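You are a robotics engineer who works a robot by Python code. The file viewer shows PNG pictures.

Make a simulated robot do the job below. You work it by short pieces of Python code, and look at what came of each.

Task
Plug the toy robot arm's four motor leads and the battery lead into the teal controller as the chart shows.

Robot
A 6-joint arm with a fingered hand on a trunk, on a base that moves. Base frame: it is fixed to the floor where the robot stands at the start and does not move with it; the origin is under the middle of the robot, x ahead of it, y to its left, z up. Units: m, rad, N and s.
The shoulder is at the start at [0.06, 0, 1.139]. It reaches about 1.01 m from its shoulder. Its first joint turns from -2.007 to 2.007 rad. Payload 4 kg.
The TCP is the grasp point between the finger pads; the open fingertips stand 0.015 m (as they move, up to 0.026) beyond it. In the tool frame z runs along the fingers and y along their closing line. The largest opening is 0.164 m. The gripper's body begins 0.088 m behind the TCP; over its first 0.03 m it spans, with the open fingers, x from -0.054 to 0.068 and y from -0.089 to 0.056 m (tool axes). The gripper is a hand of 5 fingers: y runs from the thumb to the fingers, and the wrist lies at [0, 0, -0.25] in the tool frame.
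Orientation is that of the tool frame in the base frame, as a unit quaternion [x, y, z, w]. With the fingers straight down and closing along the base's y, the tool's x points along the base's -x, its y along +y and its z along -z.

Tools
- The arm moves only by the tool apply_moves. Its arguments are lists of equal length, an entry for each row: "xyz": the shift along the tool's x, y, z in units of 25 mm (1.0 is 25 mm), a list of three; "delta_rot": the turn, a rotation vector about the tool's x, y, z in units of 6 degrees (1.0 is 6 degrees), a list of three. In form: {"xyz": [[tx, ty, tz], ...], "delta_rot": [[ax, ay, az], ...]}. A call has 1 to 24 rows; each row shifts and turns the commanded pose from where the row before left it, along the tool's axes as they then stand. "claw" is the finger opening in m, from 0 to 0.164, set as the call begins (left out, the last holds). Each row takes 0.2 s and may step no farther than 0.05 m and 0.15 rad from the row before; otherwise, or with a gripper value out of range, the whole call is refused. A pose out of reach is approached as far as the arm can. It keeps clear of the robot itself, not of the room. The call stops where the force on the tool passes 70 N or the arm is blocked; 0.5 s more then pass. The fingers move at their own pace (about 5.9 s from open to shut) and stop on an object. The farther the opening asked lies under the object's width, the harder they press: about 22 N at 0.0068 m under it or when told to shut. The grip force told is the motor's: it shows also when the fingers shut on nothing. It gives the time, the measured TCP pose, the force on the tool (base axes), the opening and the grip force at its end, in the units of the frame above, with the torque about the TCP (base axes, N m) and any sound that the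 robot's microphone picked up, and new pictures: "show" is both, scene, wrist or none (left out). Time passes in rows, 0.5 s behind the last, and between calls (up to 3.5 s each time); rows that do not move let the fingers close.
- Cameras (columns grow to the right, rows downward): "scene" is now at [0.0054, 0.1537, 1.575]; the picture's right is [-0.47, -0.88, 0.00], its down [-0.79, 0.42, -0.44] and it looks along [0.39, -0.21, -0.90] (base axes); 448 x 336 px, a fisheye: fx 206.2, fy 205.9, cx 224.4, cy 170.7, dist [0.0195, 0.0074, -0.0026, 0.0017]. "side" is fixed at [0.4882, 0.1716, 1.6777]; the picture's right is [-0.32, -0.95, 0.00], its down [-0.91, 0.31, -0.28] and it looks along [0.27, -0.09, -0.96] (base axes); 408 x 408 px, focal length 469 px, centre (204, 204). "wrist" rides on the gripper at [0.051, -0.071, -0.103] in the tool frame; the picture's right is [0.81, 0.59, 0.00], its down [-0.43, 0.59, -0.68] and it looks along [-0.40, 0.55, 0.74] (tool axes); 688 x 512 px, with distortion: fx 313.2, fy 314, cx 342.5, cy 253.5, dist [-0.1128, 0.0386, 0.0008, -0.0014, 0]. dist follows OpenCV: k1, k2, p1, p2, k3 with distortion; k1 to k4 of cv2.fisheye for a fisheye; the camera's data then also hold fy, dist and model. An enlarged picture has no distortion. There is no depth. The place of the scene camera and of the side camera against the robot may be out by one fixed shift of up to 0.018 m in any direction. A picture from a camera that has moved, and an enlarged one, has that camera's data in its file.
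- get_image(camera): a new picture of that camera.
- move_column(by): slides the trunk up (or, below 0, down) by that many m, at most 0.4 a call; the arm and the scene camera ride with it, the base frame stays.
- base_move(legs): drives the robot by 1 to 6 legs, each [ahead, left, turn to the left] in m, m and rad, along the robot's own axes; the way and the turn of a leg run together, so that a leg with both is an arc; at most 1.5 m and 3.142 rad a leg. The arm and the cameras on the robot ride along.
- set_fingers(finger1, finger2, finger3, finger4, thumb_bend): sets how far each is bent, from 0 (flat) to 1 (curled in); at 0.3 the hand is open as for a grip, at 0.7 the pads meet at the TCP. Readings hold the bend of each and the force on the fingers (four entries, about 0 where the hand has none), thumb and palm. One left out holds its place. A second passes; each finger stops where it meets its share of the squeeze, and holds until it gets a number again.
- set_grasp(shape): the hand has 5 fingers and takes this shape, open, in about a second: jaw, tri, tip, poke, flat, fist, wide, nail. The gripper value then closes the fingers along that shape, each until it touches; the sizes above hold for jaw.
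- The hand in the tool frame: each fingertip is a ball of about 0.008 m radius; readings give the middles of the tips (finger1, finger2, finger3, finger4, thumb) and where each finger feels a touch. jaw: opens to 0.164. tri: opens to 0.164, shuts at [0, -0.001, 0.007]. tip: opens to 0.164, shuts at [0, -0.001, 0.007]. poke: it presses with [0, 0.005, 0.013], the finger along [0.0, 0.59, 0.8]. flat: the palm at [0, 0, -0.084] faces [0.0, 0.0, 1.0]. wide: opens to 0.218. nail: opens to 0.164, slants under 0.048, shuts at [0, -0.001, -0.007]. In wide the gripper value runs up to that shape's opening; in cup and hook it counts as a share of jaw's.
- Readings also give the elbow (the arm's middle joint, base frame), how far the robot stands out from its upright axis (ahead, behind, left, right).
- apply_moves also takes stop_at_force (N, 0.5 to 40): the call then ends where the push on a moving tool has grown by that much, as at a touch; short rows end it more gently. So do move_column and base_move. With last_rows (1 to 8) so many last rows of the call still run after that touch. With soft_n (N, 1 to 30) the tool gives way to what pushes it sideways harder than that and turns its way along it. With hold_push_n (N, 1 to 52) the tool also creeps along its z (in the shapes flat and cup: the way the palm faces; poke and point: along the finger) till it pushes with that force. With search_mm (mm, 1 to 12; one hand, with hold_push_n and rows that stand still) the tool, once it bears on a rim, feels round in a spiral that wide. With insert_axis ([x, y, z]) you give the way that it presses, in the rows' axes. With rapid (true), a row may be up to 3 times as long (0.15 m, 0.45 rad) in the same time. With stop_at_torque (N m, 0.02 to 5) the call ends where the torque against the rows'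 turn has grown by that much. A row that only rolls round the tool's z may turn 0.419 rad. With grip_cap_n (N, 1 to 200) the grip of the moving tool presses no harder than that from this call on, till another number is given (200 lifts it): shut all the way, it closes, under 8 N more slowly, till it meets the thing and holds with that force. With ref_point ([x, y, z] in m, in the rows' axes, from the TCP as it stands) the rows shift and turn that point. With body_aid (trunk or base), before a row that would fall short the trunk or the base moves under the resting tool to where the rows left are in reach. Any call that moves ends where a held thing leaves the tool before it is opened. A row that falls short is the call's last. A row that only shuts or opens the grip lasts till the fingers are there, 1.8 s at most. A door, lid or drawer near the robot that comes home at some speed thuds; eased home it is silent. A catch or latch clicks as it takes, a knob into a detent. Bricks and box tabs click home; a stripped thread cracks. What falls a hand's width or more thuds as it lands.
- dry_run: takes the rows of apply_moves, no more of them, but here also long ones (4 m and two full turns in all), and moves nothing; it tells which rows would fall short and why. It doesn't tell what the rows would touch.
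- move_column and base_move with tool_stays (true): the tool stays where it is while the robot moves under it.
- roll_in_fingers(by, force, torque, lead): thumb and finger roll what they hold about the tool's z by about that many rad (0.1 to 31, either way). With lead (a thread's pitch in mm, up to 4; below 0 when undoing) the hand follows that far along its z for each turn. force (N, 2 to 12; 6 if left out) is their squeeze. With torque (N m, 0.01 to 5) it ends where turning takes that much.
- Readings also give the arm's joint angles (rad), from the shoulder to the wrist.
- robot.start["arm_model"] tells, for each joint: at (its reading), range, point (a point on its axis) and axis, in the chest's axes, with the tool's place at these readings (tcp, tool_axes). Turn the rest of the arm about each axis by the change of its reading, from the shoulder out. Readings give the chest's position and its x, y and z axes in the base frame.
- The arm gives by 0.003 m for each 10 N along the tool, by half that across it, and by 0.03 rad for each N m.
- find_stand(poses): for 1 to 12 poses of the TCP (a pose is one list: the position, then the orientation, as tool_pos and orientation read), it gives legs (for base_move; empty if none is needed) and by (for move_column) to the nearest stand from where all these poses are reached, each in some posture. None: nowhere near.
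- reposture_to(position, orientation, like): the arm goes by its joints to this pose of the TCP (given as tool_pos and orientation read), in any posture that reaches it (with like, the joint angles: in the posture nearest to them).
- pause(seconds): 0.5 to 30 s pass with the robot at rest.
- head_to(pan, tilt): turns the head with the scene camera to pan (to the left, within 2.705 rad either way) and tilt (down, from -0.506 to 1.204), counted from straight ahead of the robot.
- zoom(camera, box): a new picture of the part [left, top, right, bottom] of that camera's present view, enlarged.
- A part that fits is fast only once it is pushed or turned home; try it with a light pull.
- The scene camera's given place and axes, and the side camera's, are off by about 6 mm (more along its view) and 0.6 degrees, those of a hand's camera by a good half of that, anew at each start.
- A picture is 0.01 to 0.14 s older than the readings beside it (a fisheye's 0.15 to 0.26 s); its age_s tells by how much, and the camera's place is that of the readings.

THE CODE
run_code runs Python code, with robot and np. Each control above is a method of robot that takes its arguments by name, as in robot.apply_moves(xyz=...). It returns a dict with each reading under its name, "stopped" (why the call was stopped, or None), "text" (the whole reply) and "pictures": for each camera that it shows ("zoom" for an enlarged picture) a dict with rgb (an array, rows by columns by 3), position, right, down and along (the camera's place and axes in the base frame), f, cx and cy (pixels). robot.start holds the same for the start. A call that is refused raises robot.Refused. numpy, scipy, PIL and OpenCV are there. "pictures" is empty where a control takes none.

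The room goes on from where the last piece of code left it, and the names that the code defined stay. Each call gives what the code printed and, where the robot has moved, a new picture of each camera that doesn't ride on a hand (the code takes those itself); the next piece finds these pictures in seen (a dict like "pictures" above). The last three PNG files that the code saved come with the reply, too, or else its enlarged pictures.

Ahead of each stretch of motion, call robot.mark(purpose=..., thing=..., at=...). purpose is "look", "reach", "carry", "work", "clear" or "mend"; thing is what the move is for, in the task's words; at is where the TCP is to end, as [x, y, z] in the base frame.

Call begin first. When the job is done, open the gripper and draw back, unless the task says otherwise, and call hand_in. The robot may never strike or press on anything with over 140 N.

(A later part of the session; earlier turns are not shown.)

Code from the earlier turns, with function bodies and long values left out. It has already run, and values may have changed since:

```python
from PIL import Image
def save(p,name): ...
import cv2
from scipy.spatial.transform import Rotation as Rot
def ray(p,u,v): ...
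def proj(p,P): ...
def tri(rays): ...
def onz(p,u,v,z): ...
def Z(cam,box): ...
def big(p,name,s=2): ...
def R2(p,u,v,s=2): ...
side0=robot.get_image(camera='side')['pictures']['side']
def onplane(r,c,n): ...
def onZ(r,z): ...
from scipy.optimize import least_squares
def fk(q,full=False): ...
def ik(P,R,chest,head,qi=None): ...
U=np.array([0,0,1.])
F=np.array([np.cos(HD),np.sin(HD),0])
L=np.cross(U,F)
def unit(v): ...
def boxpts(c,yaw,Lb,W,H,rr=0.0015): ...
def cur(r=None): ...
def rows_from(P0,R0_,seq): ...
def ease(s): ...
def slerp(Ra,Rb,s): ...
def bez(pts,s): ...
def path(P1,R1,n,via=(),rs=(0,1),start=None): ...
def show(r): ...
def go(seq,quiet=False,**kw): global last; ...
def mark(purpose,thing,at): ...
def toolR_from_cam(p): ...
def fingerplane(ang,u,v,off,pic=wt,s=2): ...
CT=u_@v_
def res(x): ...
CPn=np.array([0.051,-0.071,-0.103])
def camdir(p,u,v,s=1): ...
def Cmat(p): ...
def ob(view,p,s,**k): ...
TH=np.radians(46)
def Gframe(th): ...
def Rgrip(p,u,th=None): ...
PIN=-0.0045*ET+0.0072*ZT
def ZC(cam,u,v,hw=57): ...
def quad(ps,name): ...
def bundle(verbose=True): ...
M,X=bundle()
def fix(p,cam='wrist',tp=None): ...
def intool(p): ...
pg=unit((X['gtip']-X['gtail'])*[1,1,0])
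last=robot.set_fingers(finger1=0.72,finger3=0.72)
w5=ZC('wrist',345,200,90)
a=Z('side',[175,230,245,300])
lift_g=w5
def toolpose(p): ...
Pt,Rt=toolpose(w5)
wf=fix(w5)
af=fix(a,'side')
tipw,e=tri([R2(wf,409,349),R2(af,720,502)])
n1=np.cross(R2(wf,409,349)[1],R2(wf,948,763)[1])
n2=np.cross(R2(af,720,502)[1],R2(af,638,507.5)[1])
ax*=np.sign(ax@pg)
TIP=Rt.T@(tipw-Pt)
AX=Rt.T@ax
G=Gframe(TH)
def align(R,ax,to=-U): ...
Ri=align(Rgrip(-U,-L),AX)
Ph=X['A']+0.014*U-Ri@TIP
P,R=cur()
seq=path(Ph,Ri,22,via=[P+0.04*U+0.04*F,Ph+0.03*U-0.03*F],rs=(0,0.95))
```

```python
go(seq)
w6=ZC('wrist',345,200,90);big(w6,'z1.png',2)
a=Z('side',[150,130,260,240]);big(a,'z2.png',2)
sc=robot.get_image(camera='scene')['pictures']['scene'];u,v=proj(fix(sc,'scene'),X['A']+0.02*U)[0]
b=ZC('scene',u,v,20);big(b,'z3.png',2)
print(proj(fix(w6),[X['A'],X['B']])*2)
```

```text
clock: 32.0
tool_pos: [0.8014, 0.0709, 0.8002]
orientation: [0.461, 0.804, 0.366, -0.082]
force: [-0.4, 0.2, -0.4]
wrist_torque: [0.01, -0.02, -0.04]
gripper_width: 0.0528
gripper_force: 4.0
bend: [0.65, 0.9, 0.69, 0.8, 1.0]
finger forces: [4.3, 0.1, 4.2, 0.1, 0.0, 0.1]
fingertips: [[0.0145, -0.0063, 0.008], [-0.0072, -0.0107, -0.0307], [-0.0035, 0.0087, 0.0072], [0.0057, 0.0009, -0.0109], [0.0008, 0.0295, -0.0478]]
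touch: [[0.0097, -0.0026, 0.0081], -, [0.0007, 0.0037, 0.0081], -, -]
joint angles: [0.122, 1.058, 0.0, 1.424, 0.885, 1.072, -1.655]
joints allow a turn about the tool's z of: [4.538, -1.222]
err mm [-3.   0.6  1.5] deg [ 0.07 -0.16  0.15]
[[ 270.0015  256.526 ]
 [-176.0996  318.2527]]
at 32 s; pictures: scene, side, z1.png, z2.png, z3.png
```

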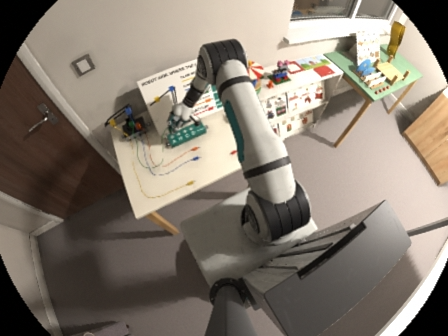

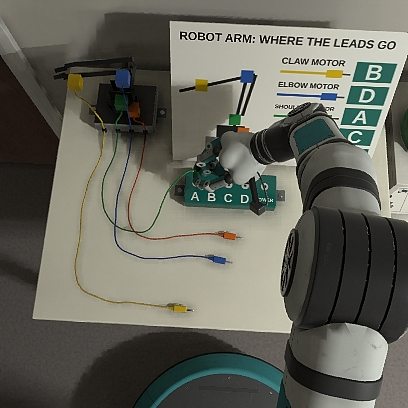

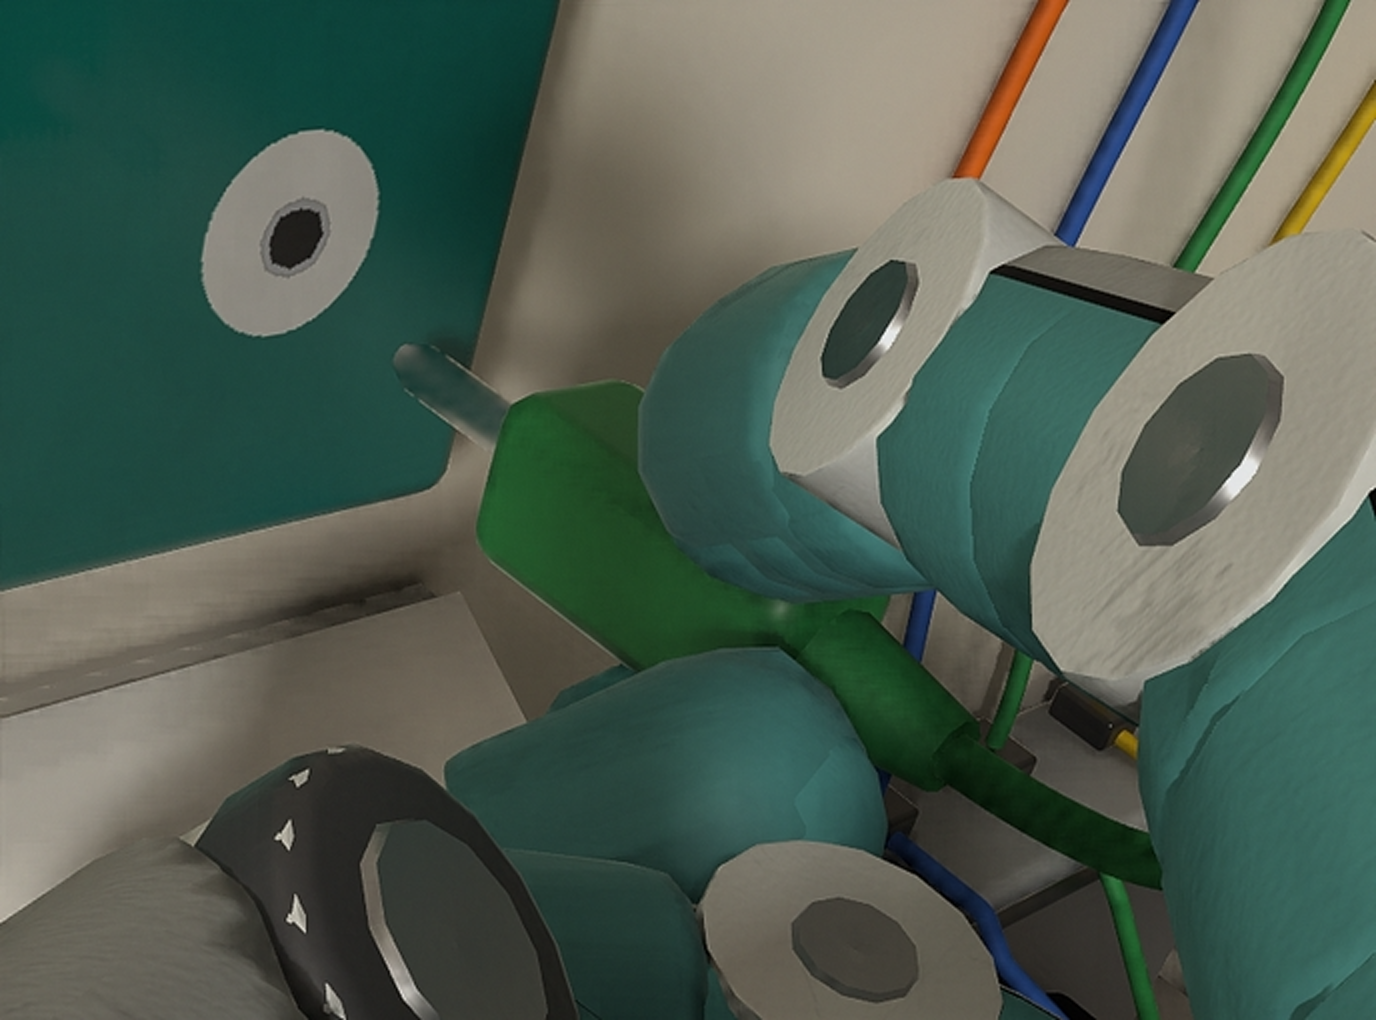

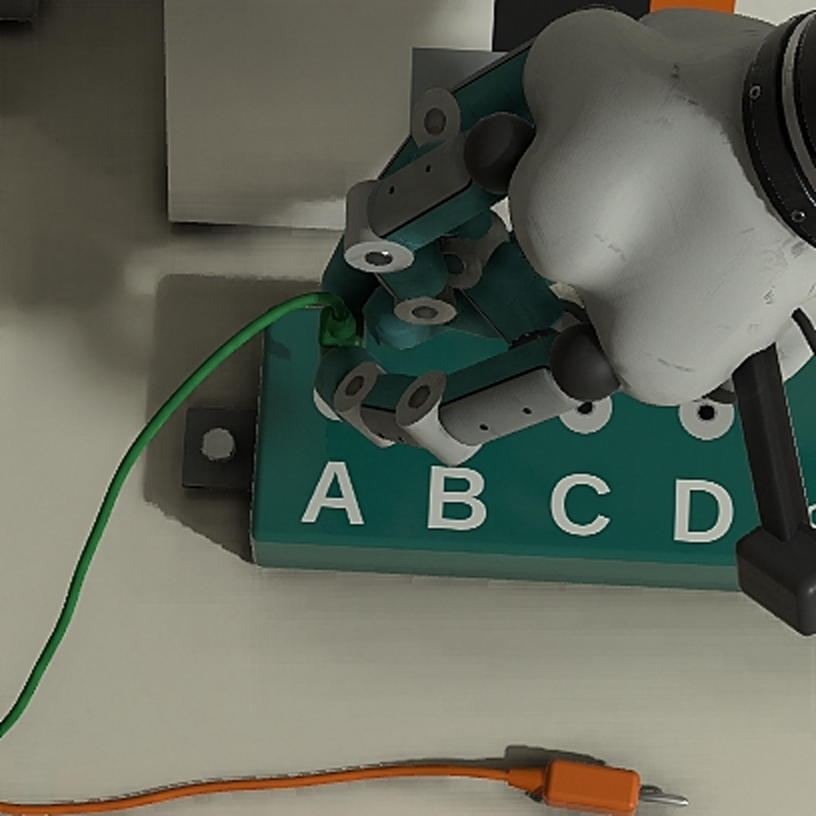

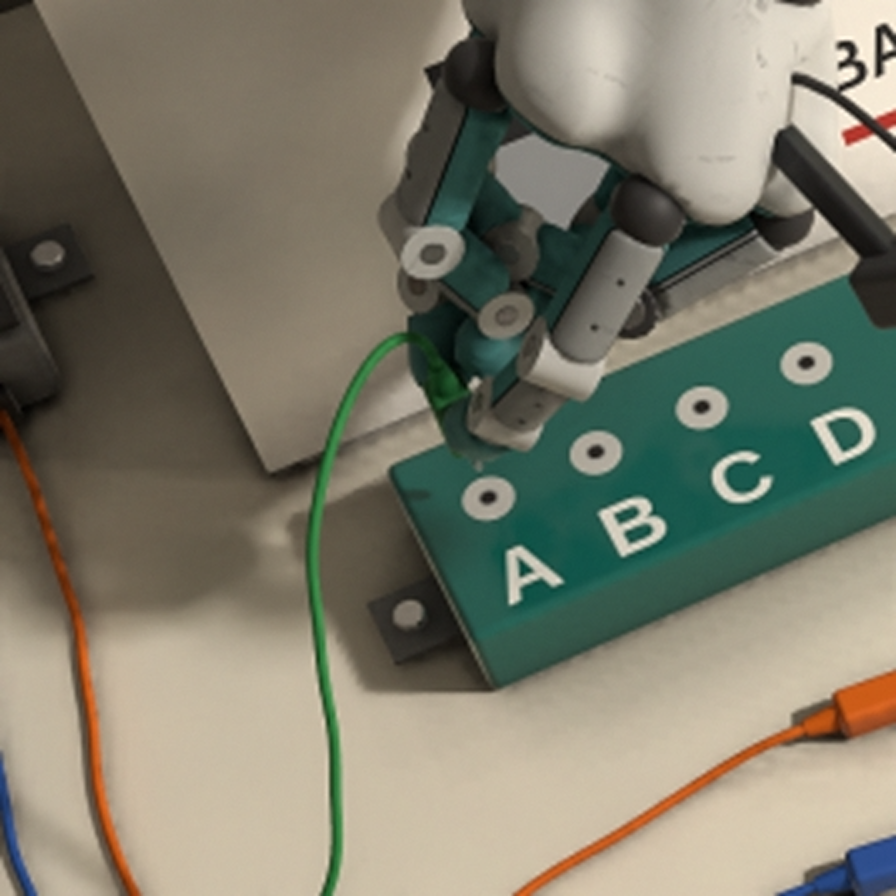

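```python
def offset(wp,tipuv,sockuv,TIPd,sp=None,tip2=None,sock2=None,s=2,zs=0.7483):
    wf=fix(wp);o,dt=R2(wf,*tipuv,s);_,ds=R2(wf,*sockuv,s)
    T=o+dt*TIPd;S0=onZ((o,ds),zs);print('by plane: f,l,u mm',(np.array([F,L,U])@(S0-T)*1000).round(2),'S',S0)
    if sp is None: return S0-T
    def res(x): q=proj(sp,[S0+x[0]*ds,T])*2;return q[0]-q[1]-(np.array(sock2)-tip2)
    so=least_squares(res,[0.],x_scale=0.001);S=S0+so.x[0]*ds
    print('by stereo: f,l,u mm',(np.array([F,L,U])@(S-T)*1000).round(2),'res px',so.fun,'S',S);return S-T
CAMT=CPn+CT@M[0,:3];TIPd=np.linalg.norm(TIP-CAMT)
d=offset(w6,(400,354),(295,237),TIPd,fix(b,'scene'),(479,465),(488,497))
Pt,Rt=toolpose(w6);print(Pt,last['tool_pos'])
print('side tail pred',proj(fix(a,'side'),[X['A']-d+0.05*U,X['A']])*2)
Image.fromarray(cv2.resize(b['rgb'][190:280,200:290],None,fx=10,fy=10,interpolation=cv2.INTER_CUBIC)).save('z1.png')
a2=ZC('side',196,176,33);big(a2,'z2.png',2);print(proj(fix(a2,'side'),[X['A']-d+0.05*U,X['A']-d+0.04*U,X['A']])*2)
```

```text
by plane: f,l,u mm [ -0.08   3.32 -15.82] S [0.8044 0.0853 0.7483]
by stereo: f,l,u mm [ -1.51   1.21 -13.49] res px [0.3261 0.5476] S [0.8023 0.0839 0.7506]
[0.8023 0.0703 0.8006] [0.8014, 0.0709, 0.8002]
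side tail pred [[344.2327 307.3479]
 [341.2688 392.7368]]
[[413.0513 351.4326]
 [413.5    373.739 ]
 [408.1113 493.7523]]
at 32 s; pictures: z1.png, z2.png
```

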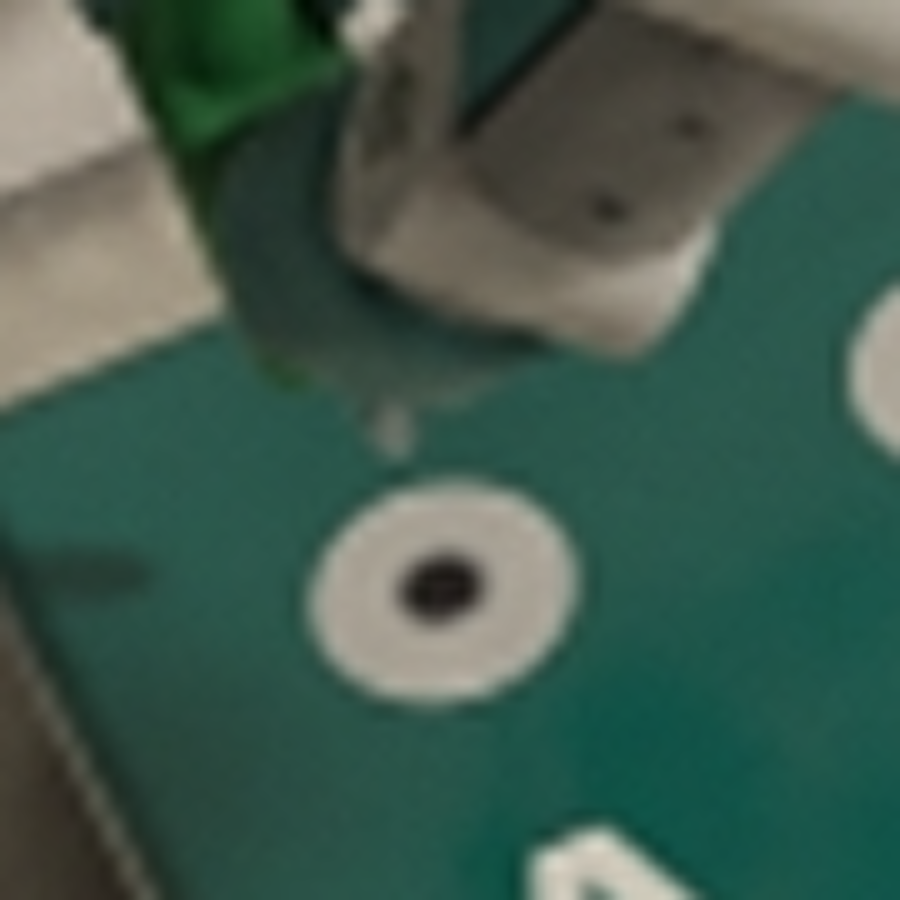

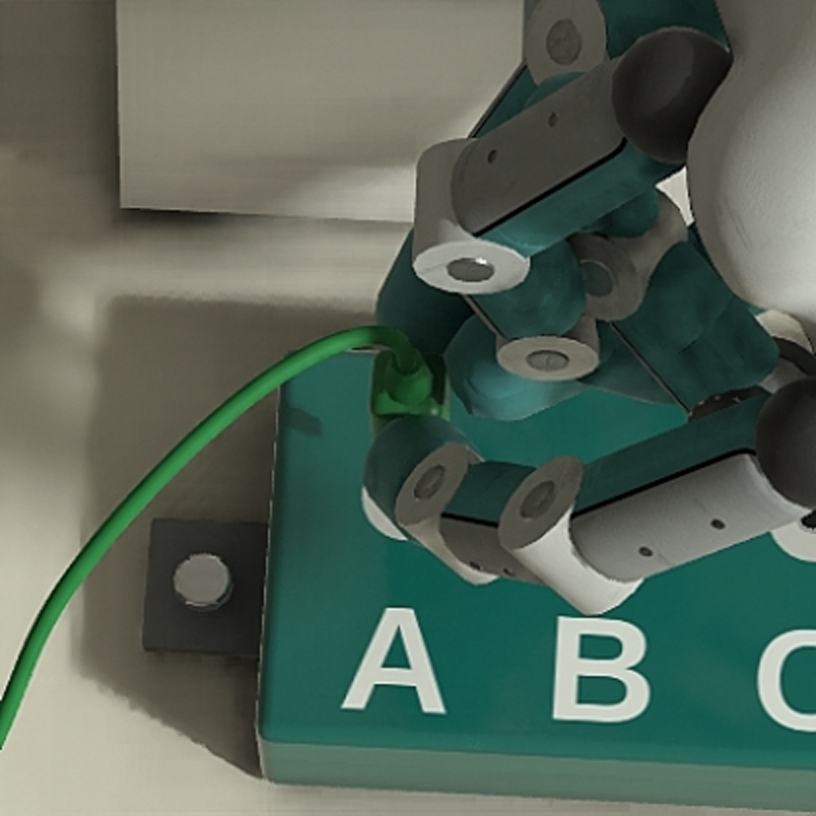

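```python
d=offset(w6,(400,354),(295,237),TIPd,fix(b,'scene'),(479,470),(488,497))
P,R=cur()
Rn=Rot.from_rotvec(np.radians(1.5)*L).as_matrix()@R
Pn=P+R@TIP+d+0.003*U-Rn@TIP
go(path(Pn,Rn,4))
def looks(S):
    global w6,a2,b
    w6=ZC('wrist',320,185,57);big(w6,'z1.png',2)
    u,v=proj(fix(side0,'side'),S+0.02*U)[0];a2=ZC('side',u,v,33);big(a2,'z2.png',2)
    sc=robot.get_image(camera='scene')['pictures']['scene'];u,v=proj(fix(sc,'scene'),S+0.015*U)[0]
    b=ZC('scene',u,v,10);big(b,'z3.png',2)
looks(X['A'])
```

```text
by plane: f,l,u mm [ -0.08   3.32 -15.82] S [0.8044 0.0853 0.7483]
by stereo: f,l,u mm [ -1.98   0.51 -12.72] res px [2.5242 4.2387] S [0.8016 0.0834 0.7514]
clock: 33.2
tool_pos: [0.8037, 0.0696, 0.7908]
orientation: [0.465, 0.802, 0.364, -0.093]
force: [-0.1, 0.5, -0.4]
wrist_torque: [-0.05, 0.01, -0.01]
gripper_width: 0.0528
gripper_force: 3.9
bend: [0.65, 0.9, 0.69, 0.8, 1.0]
finger forces: [4.3, 0.0, 4.3, 0.0, 0.0, 0.0]
fingertips: [[0.0145, -0.0063, 0.008], [-0.0072, -0.0107, -0.0307], [-0.0035, 0.0087, 0.0072], [0.0057, 0.0009, -0.0109], [0.0008, 0.0295, -0.0478]]
touch: [[0.01, -0.0031, 0.0077], -, [0.0013, 0.004, 0.008], -, -]
joint angles: [0.12, 1.093, 0.0, 1.388, 0.873, 1.086, -1.63]
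joints allow a turn about the tool's z of: [4.538, -1.396]
err mm [ 3.1 -2.2  0.4] deg [-0.12 -0.09  0.01]
at 33 s; pictures: scene, side, z1.png, z2.png, z3.png
```

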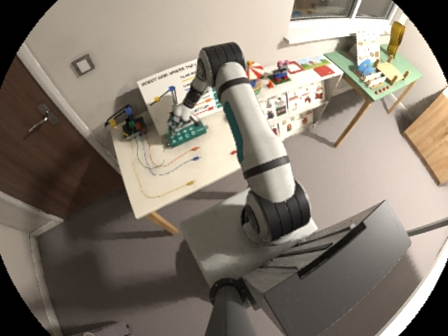

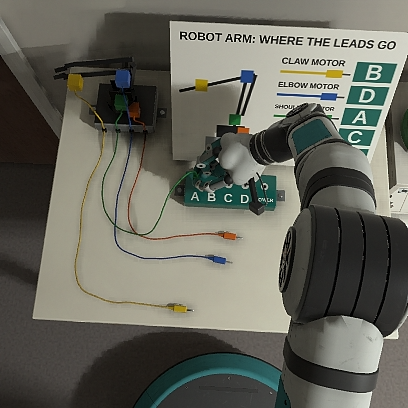

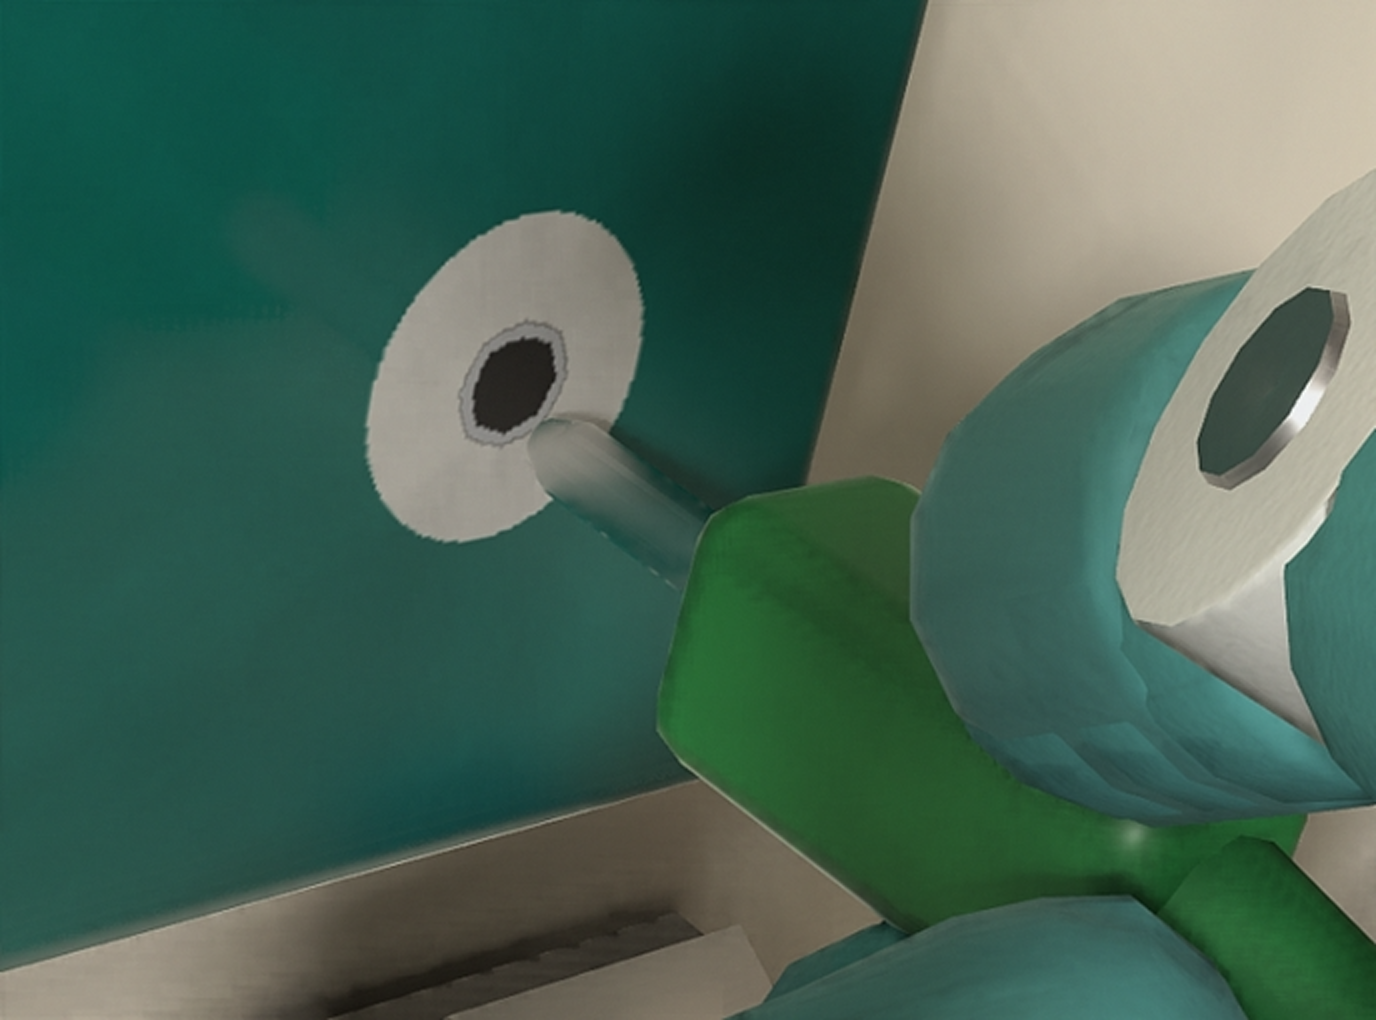

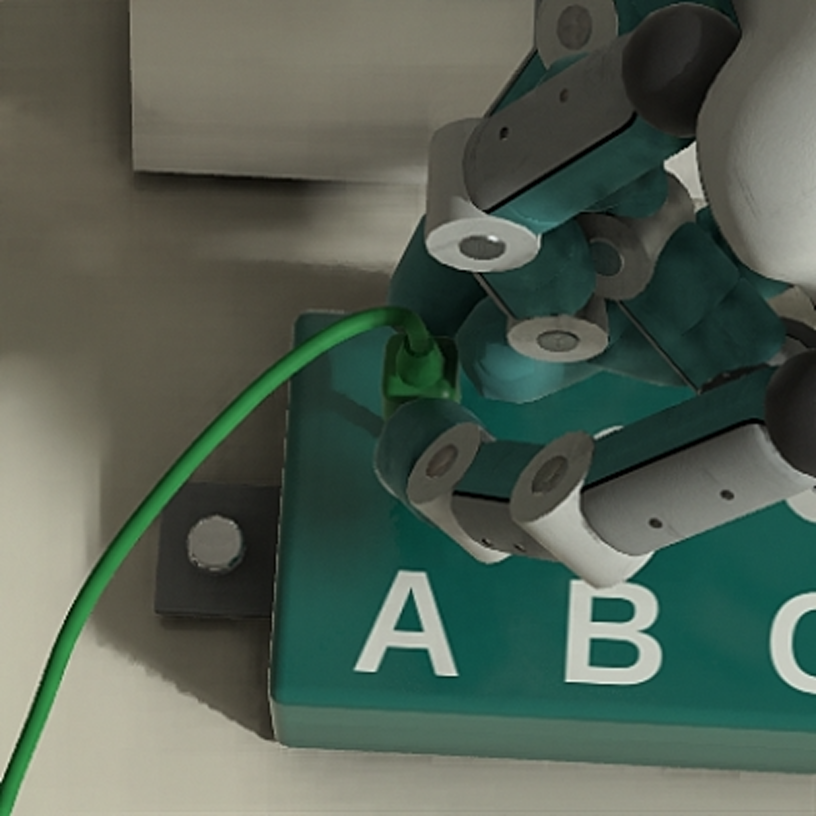

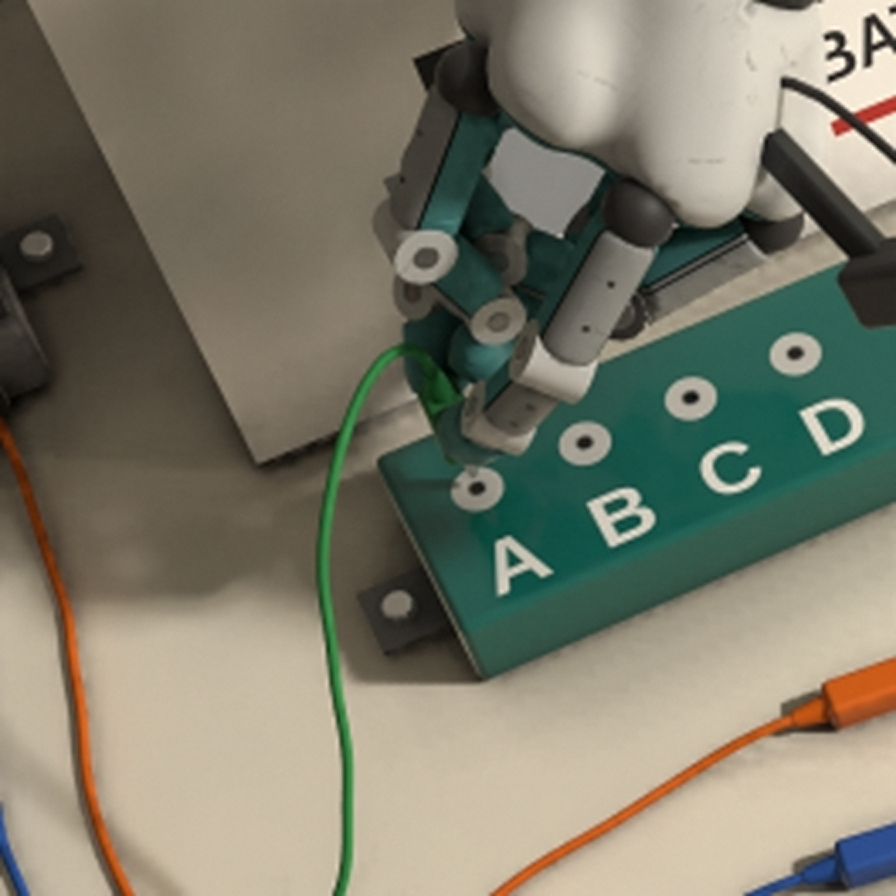

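```python
def solve(S,tipuv,sockuv,rear_side=None,scene_rel=None,axuv=None,sig_scene=2.0,sig_tilt=0.025,Lb=0.040,zprior=None):
    wf=fix(w6);Pt,Rt=toolpose(w6);o,dt=R2(wf,*tipuv);_,ds=R2(wf,*sockuv);T=o+dt*TIPd;ax0=Rt@AX
    af=fix(a2,'side');bf=fix(b,'scene');B=np.array([F,L,U])
    def res(x):
        d=x[:3]@B;up=unit(U+x[3]*F+x[4]*L);r_=list(np.cross(T+d-o,ds)/0.00015)
        r_+=list((B@(up+ax0))[:2]/sig_tilt)
        if axuv is not None: r_.append(up@unit(np.cross(dt,R2(wf,*axuv)[1]))/0.006)
        if rear_side is not None: r_+=list((proj(af,S-d+Lb*up)[0]*2+0.5-rear_side)/np.array([2,3]))
        if scene_rel is not None: q=proj(bf,[S-d,S])*2;r_+=list((q[0]-q[1]-scene_rel)/sig_scene)
        r_.append(((T+d)[2]-0.7500)/0.0015)
        return np.array(r_)
    s=least_squares(res,np.zeros(5),x_scale=[.001,.001,.001,.01,.01]);sd=np.sqrt(np.diag(np.linalg.inv(s.jac.T@s.jac)))
    print('d f,l,u mm',(s.x[:3]*1000).round(2),'sd',(sd[:3]*1000).round(2),'tilt deg (top to f,l)',np.degrees(s.x[3:]).round(1),'res',s.fun.round(1),'S',T+s.x[:3]@B)
    return s.x[:3]@B,unit(U+s.x[3]*F+s.x[4]*L)
tl=intool(w6);tail_uv=proj(tl,CAMT+R2(intool(lift_g),950,760)[1]*0.1)[0]*2;print(tail_uv,proj(fix(a2,'side'),X['A'])*2)
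d,up=solve(X['A'],(545,430),(514,385),(421,366),(-3.5,-12),tail_uv)
Image.fromarray(cv2.resize(b['rgb'][200:270,200:270],None,fx=12,fy=12,interpolation=cv2.INTER_CUBIC)).save('z1.png')
Image.fromarray(np.clip(cv2.resize(a2['rgb'][145:225,170:250],None,fx=10,fy=10,interpolation=cv2.INTER_CUBIC)*2.5,0,255).astype(np.uint8)).save('z2.png')
```

```text
[1399.2607 1071.5718] [[420.3113 456.5523]]
d f,l,u mm [-0.55  0.57 -3.01] sd [0.34 0.44 0.49] tilt deg (top to f,l) [0.6 0.2] res [ 0.2 -0.4 -0.  -0.5  0.1 -0.5  0.4 -1.   1.1  1.9  0.8] S [0.8038 0.0834 0.7512]
at 33 s; pictures: z1.png, z2.png
```

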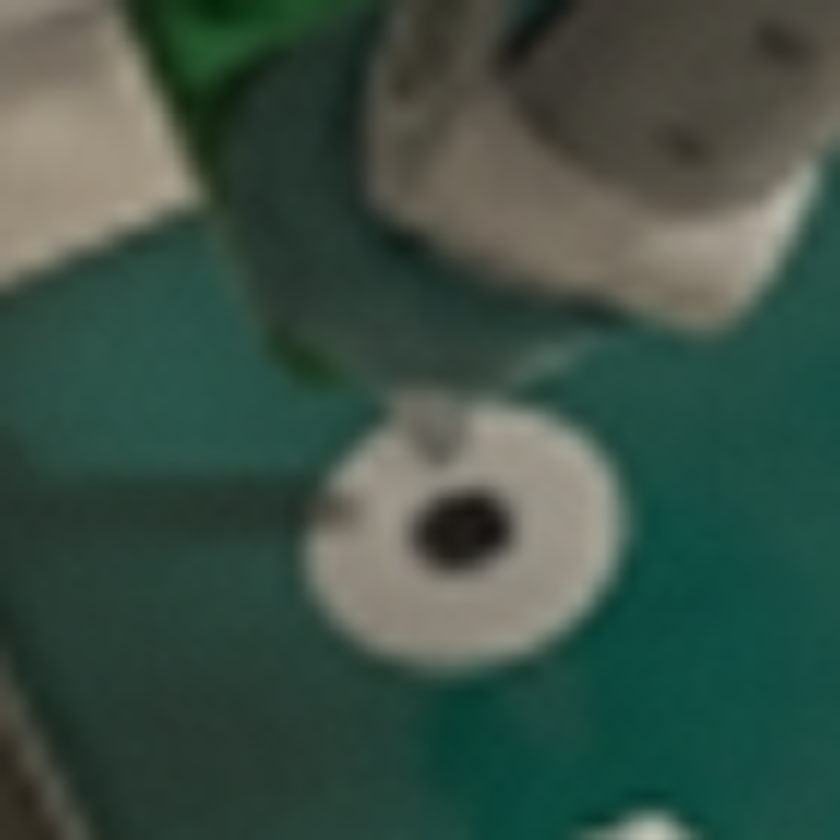

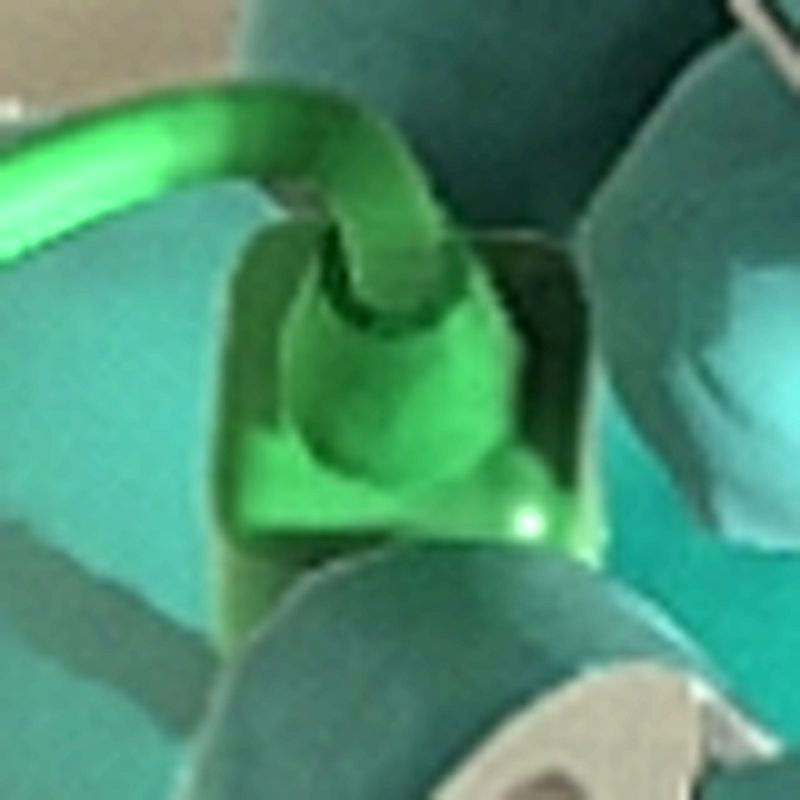

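```python
P,R=cur();dh=-0.0006*F+0.0005*L
mark('work','green shoulder motor lead into socket A',P+dh-0.017*U)
seq=[(P+dh-z*U,R) for z in np.arange(0.0008,0.0185,0.0012)]
P_h=P
go(seq,stop_at_force=4)
print('down',(cur()[0]-P_h)*1000)
looks(X['A'])
```

```text
clock: 36.0
tool_pos: [0.8031, 0.0726, 0.7795]
orientation: [0.465, 0.802, 0.364, -0.093]
force: [-1.1, -0.3, -1.1]
wrist_torque: [-0.02, -0.02, -0.01]
gripper_width: 0.0531
gripper_force: 4.1
bend: [0.65, 0.9, 0.7, 0.8, 1.0]
finger forces: [3.8, 0.0, 4.0, 0.0, 0.1, 0.0]
fingertips: [[0.016, -0.0071, 0.0089], [-0.0072, -0.0107, -0.0307], [-0.0037, 0.0088, 0.0068], [0.0057, 0.0009, -0.0109], [0.0001, 0.03, -0.0462]]
touch: [[0.0111, -0.0029, 0.0077], -, [0.0003, 0.0041, 0.0079], -, -]
joint angles: [0.12, 1.11, 0.0, 1.384, 0.878, 1.077, -1.641]
joints allow a turn about the tool's z of: [4.538, -1.222]
stopped in row 12: the force on the tool changed by as much as was asked; the commanded pose now lies on the row's line, as far along as the tool got
err mm [-0.2  2.3  6.3] deg [0. 0. 0.]
down [ -0.6   3.  -11.3]
at 36 s; pictures: scene, side, z1.png, z2.png, z3.png
```

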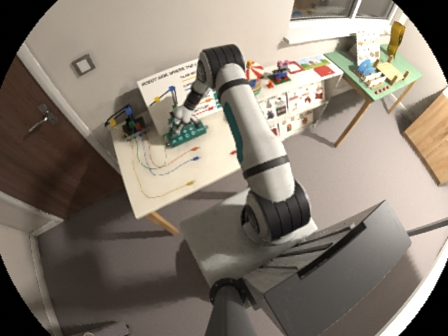

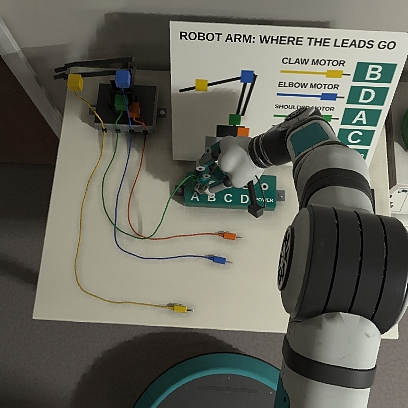

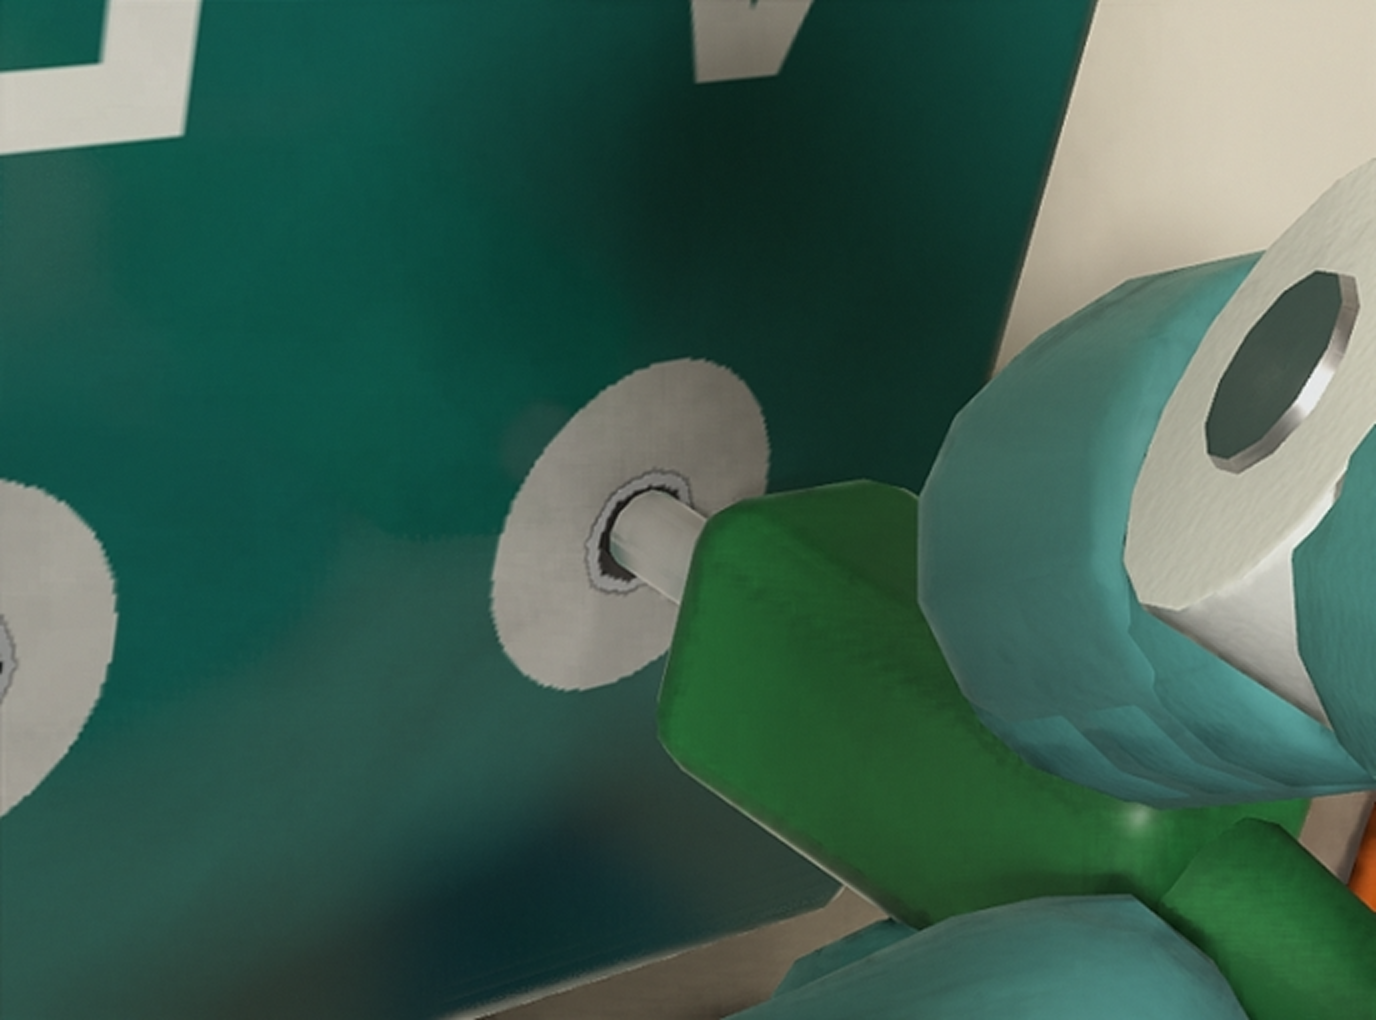

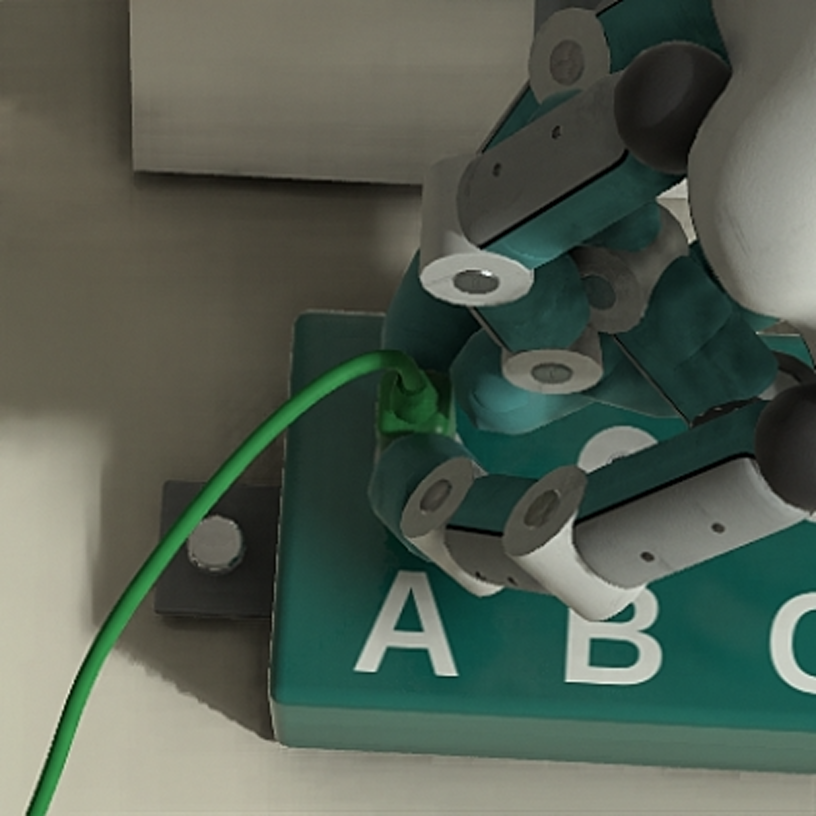

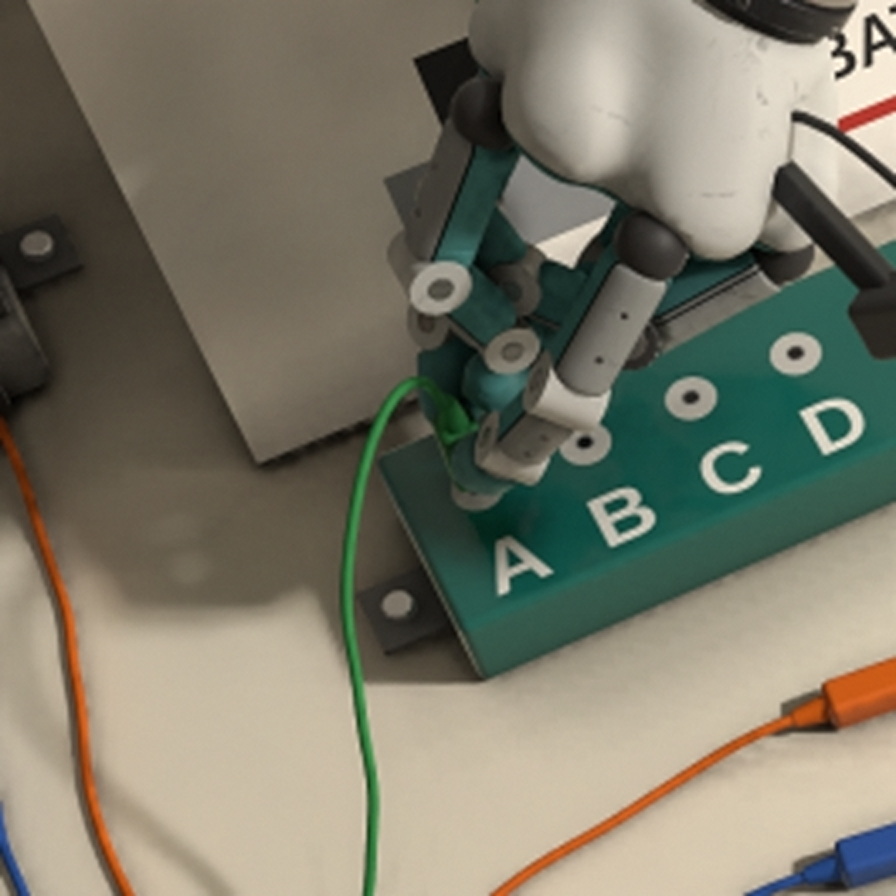

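```python
def depth(sockuv):
    o,dd=R2(intool(w6),*sockuv);Q,e=tri([(o,dd),(TIP,AX)]);print('pin in by mm (if unslipped)',round((TIP-Q)@AX*1000,1),e)
depth((638,532))
P,R=cur()
seq=[(P-z*U,R) for z in np.arange(0.001,0.0091,0.001)]
go(seq,stop_at_force=14)
print('down',(cur()[0]-P_h)*1000)
looks(X['A'])
```

```text
pin in by mm (if unslipped) 7.2 [0.0007, 0.0007]
clock: 38.0
tool_pos: [0.8029, 0.0695, 0.7743]
orientation: [0.464, 0.802, 0.366, -0.093]
force: [1.4, -1.2, 7.2]
wrist_torque: [0.09, 0.0, -0.01]
gripper_width: 0.0526
gripper_force: 5.7
bend: [0.64, 0.9, 0.7, 0.8, 1.0]
finger forces: [5.4, 0.0, 6.3, 0.0, 0.0, 0.0]
fingertips: [[0.016, -0.0053, 0.0086], [-0.0072, -0.0107, -0.0307], [-0.0004, 0.0093, 0.0066], [0.0057, 0.0009, -0.0109], [0.0001, 0.03, -0.0462]]
touch: [[0.0121, -0.0022, 0.0081], -, [0.0039, 0.0061, 0.0071], -, -]
joint angles: [0.122, 1.131, 0.0, 1.367, 0.88, 1.079, -1.646]
joints allow a turn about the tool's z of: [4.538, -1.222]
err mm [-0.2 -3.1  3.8] deg [ 0.19 -0.15  0.07]
down [ -0.8  -0.1 -16.5]
at 38 s; pictures: scene, side, z1.png, z2.png, z3.png
```

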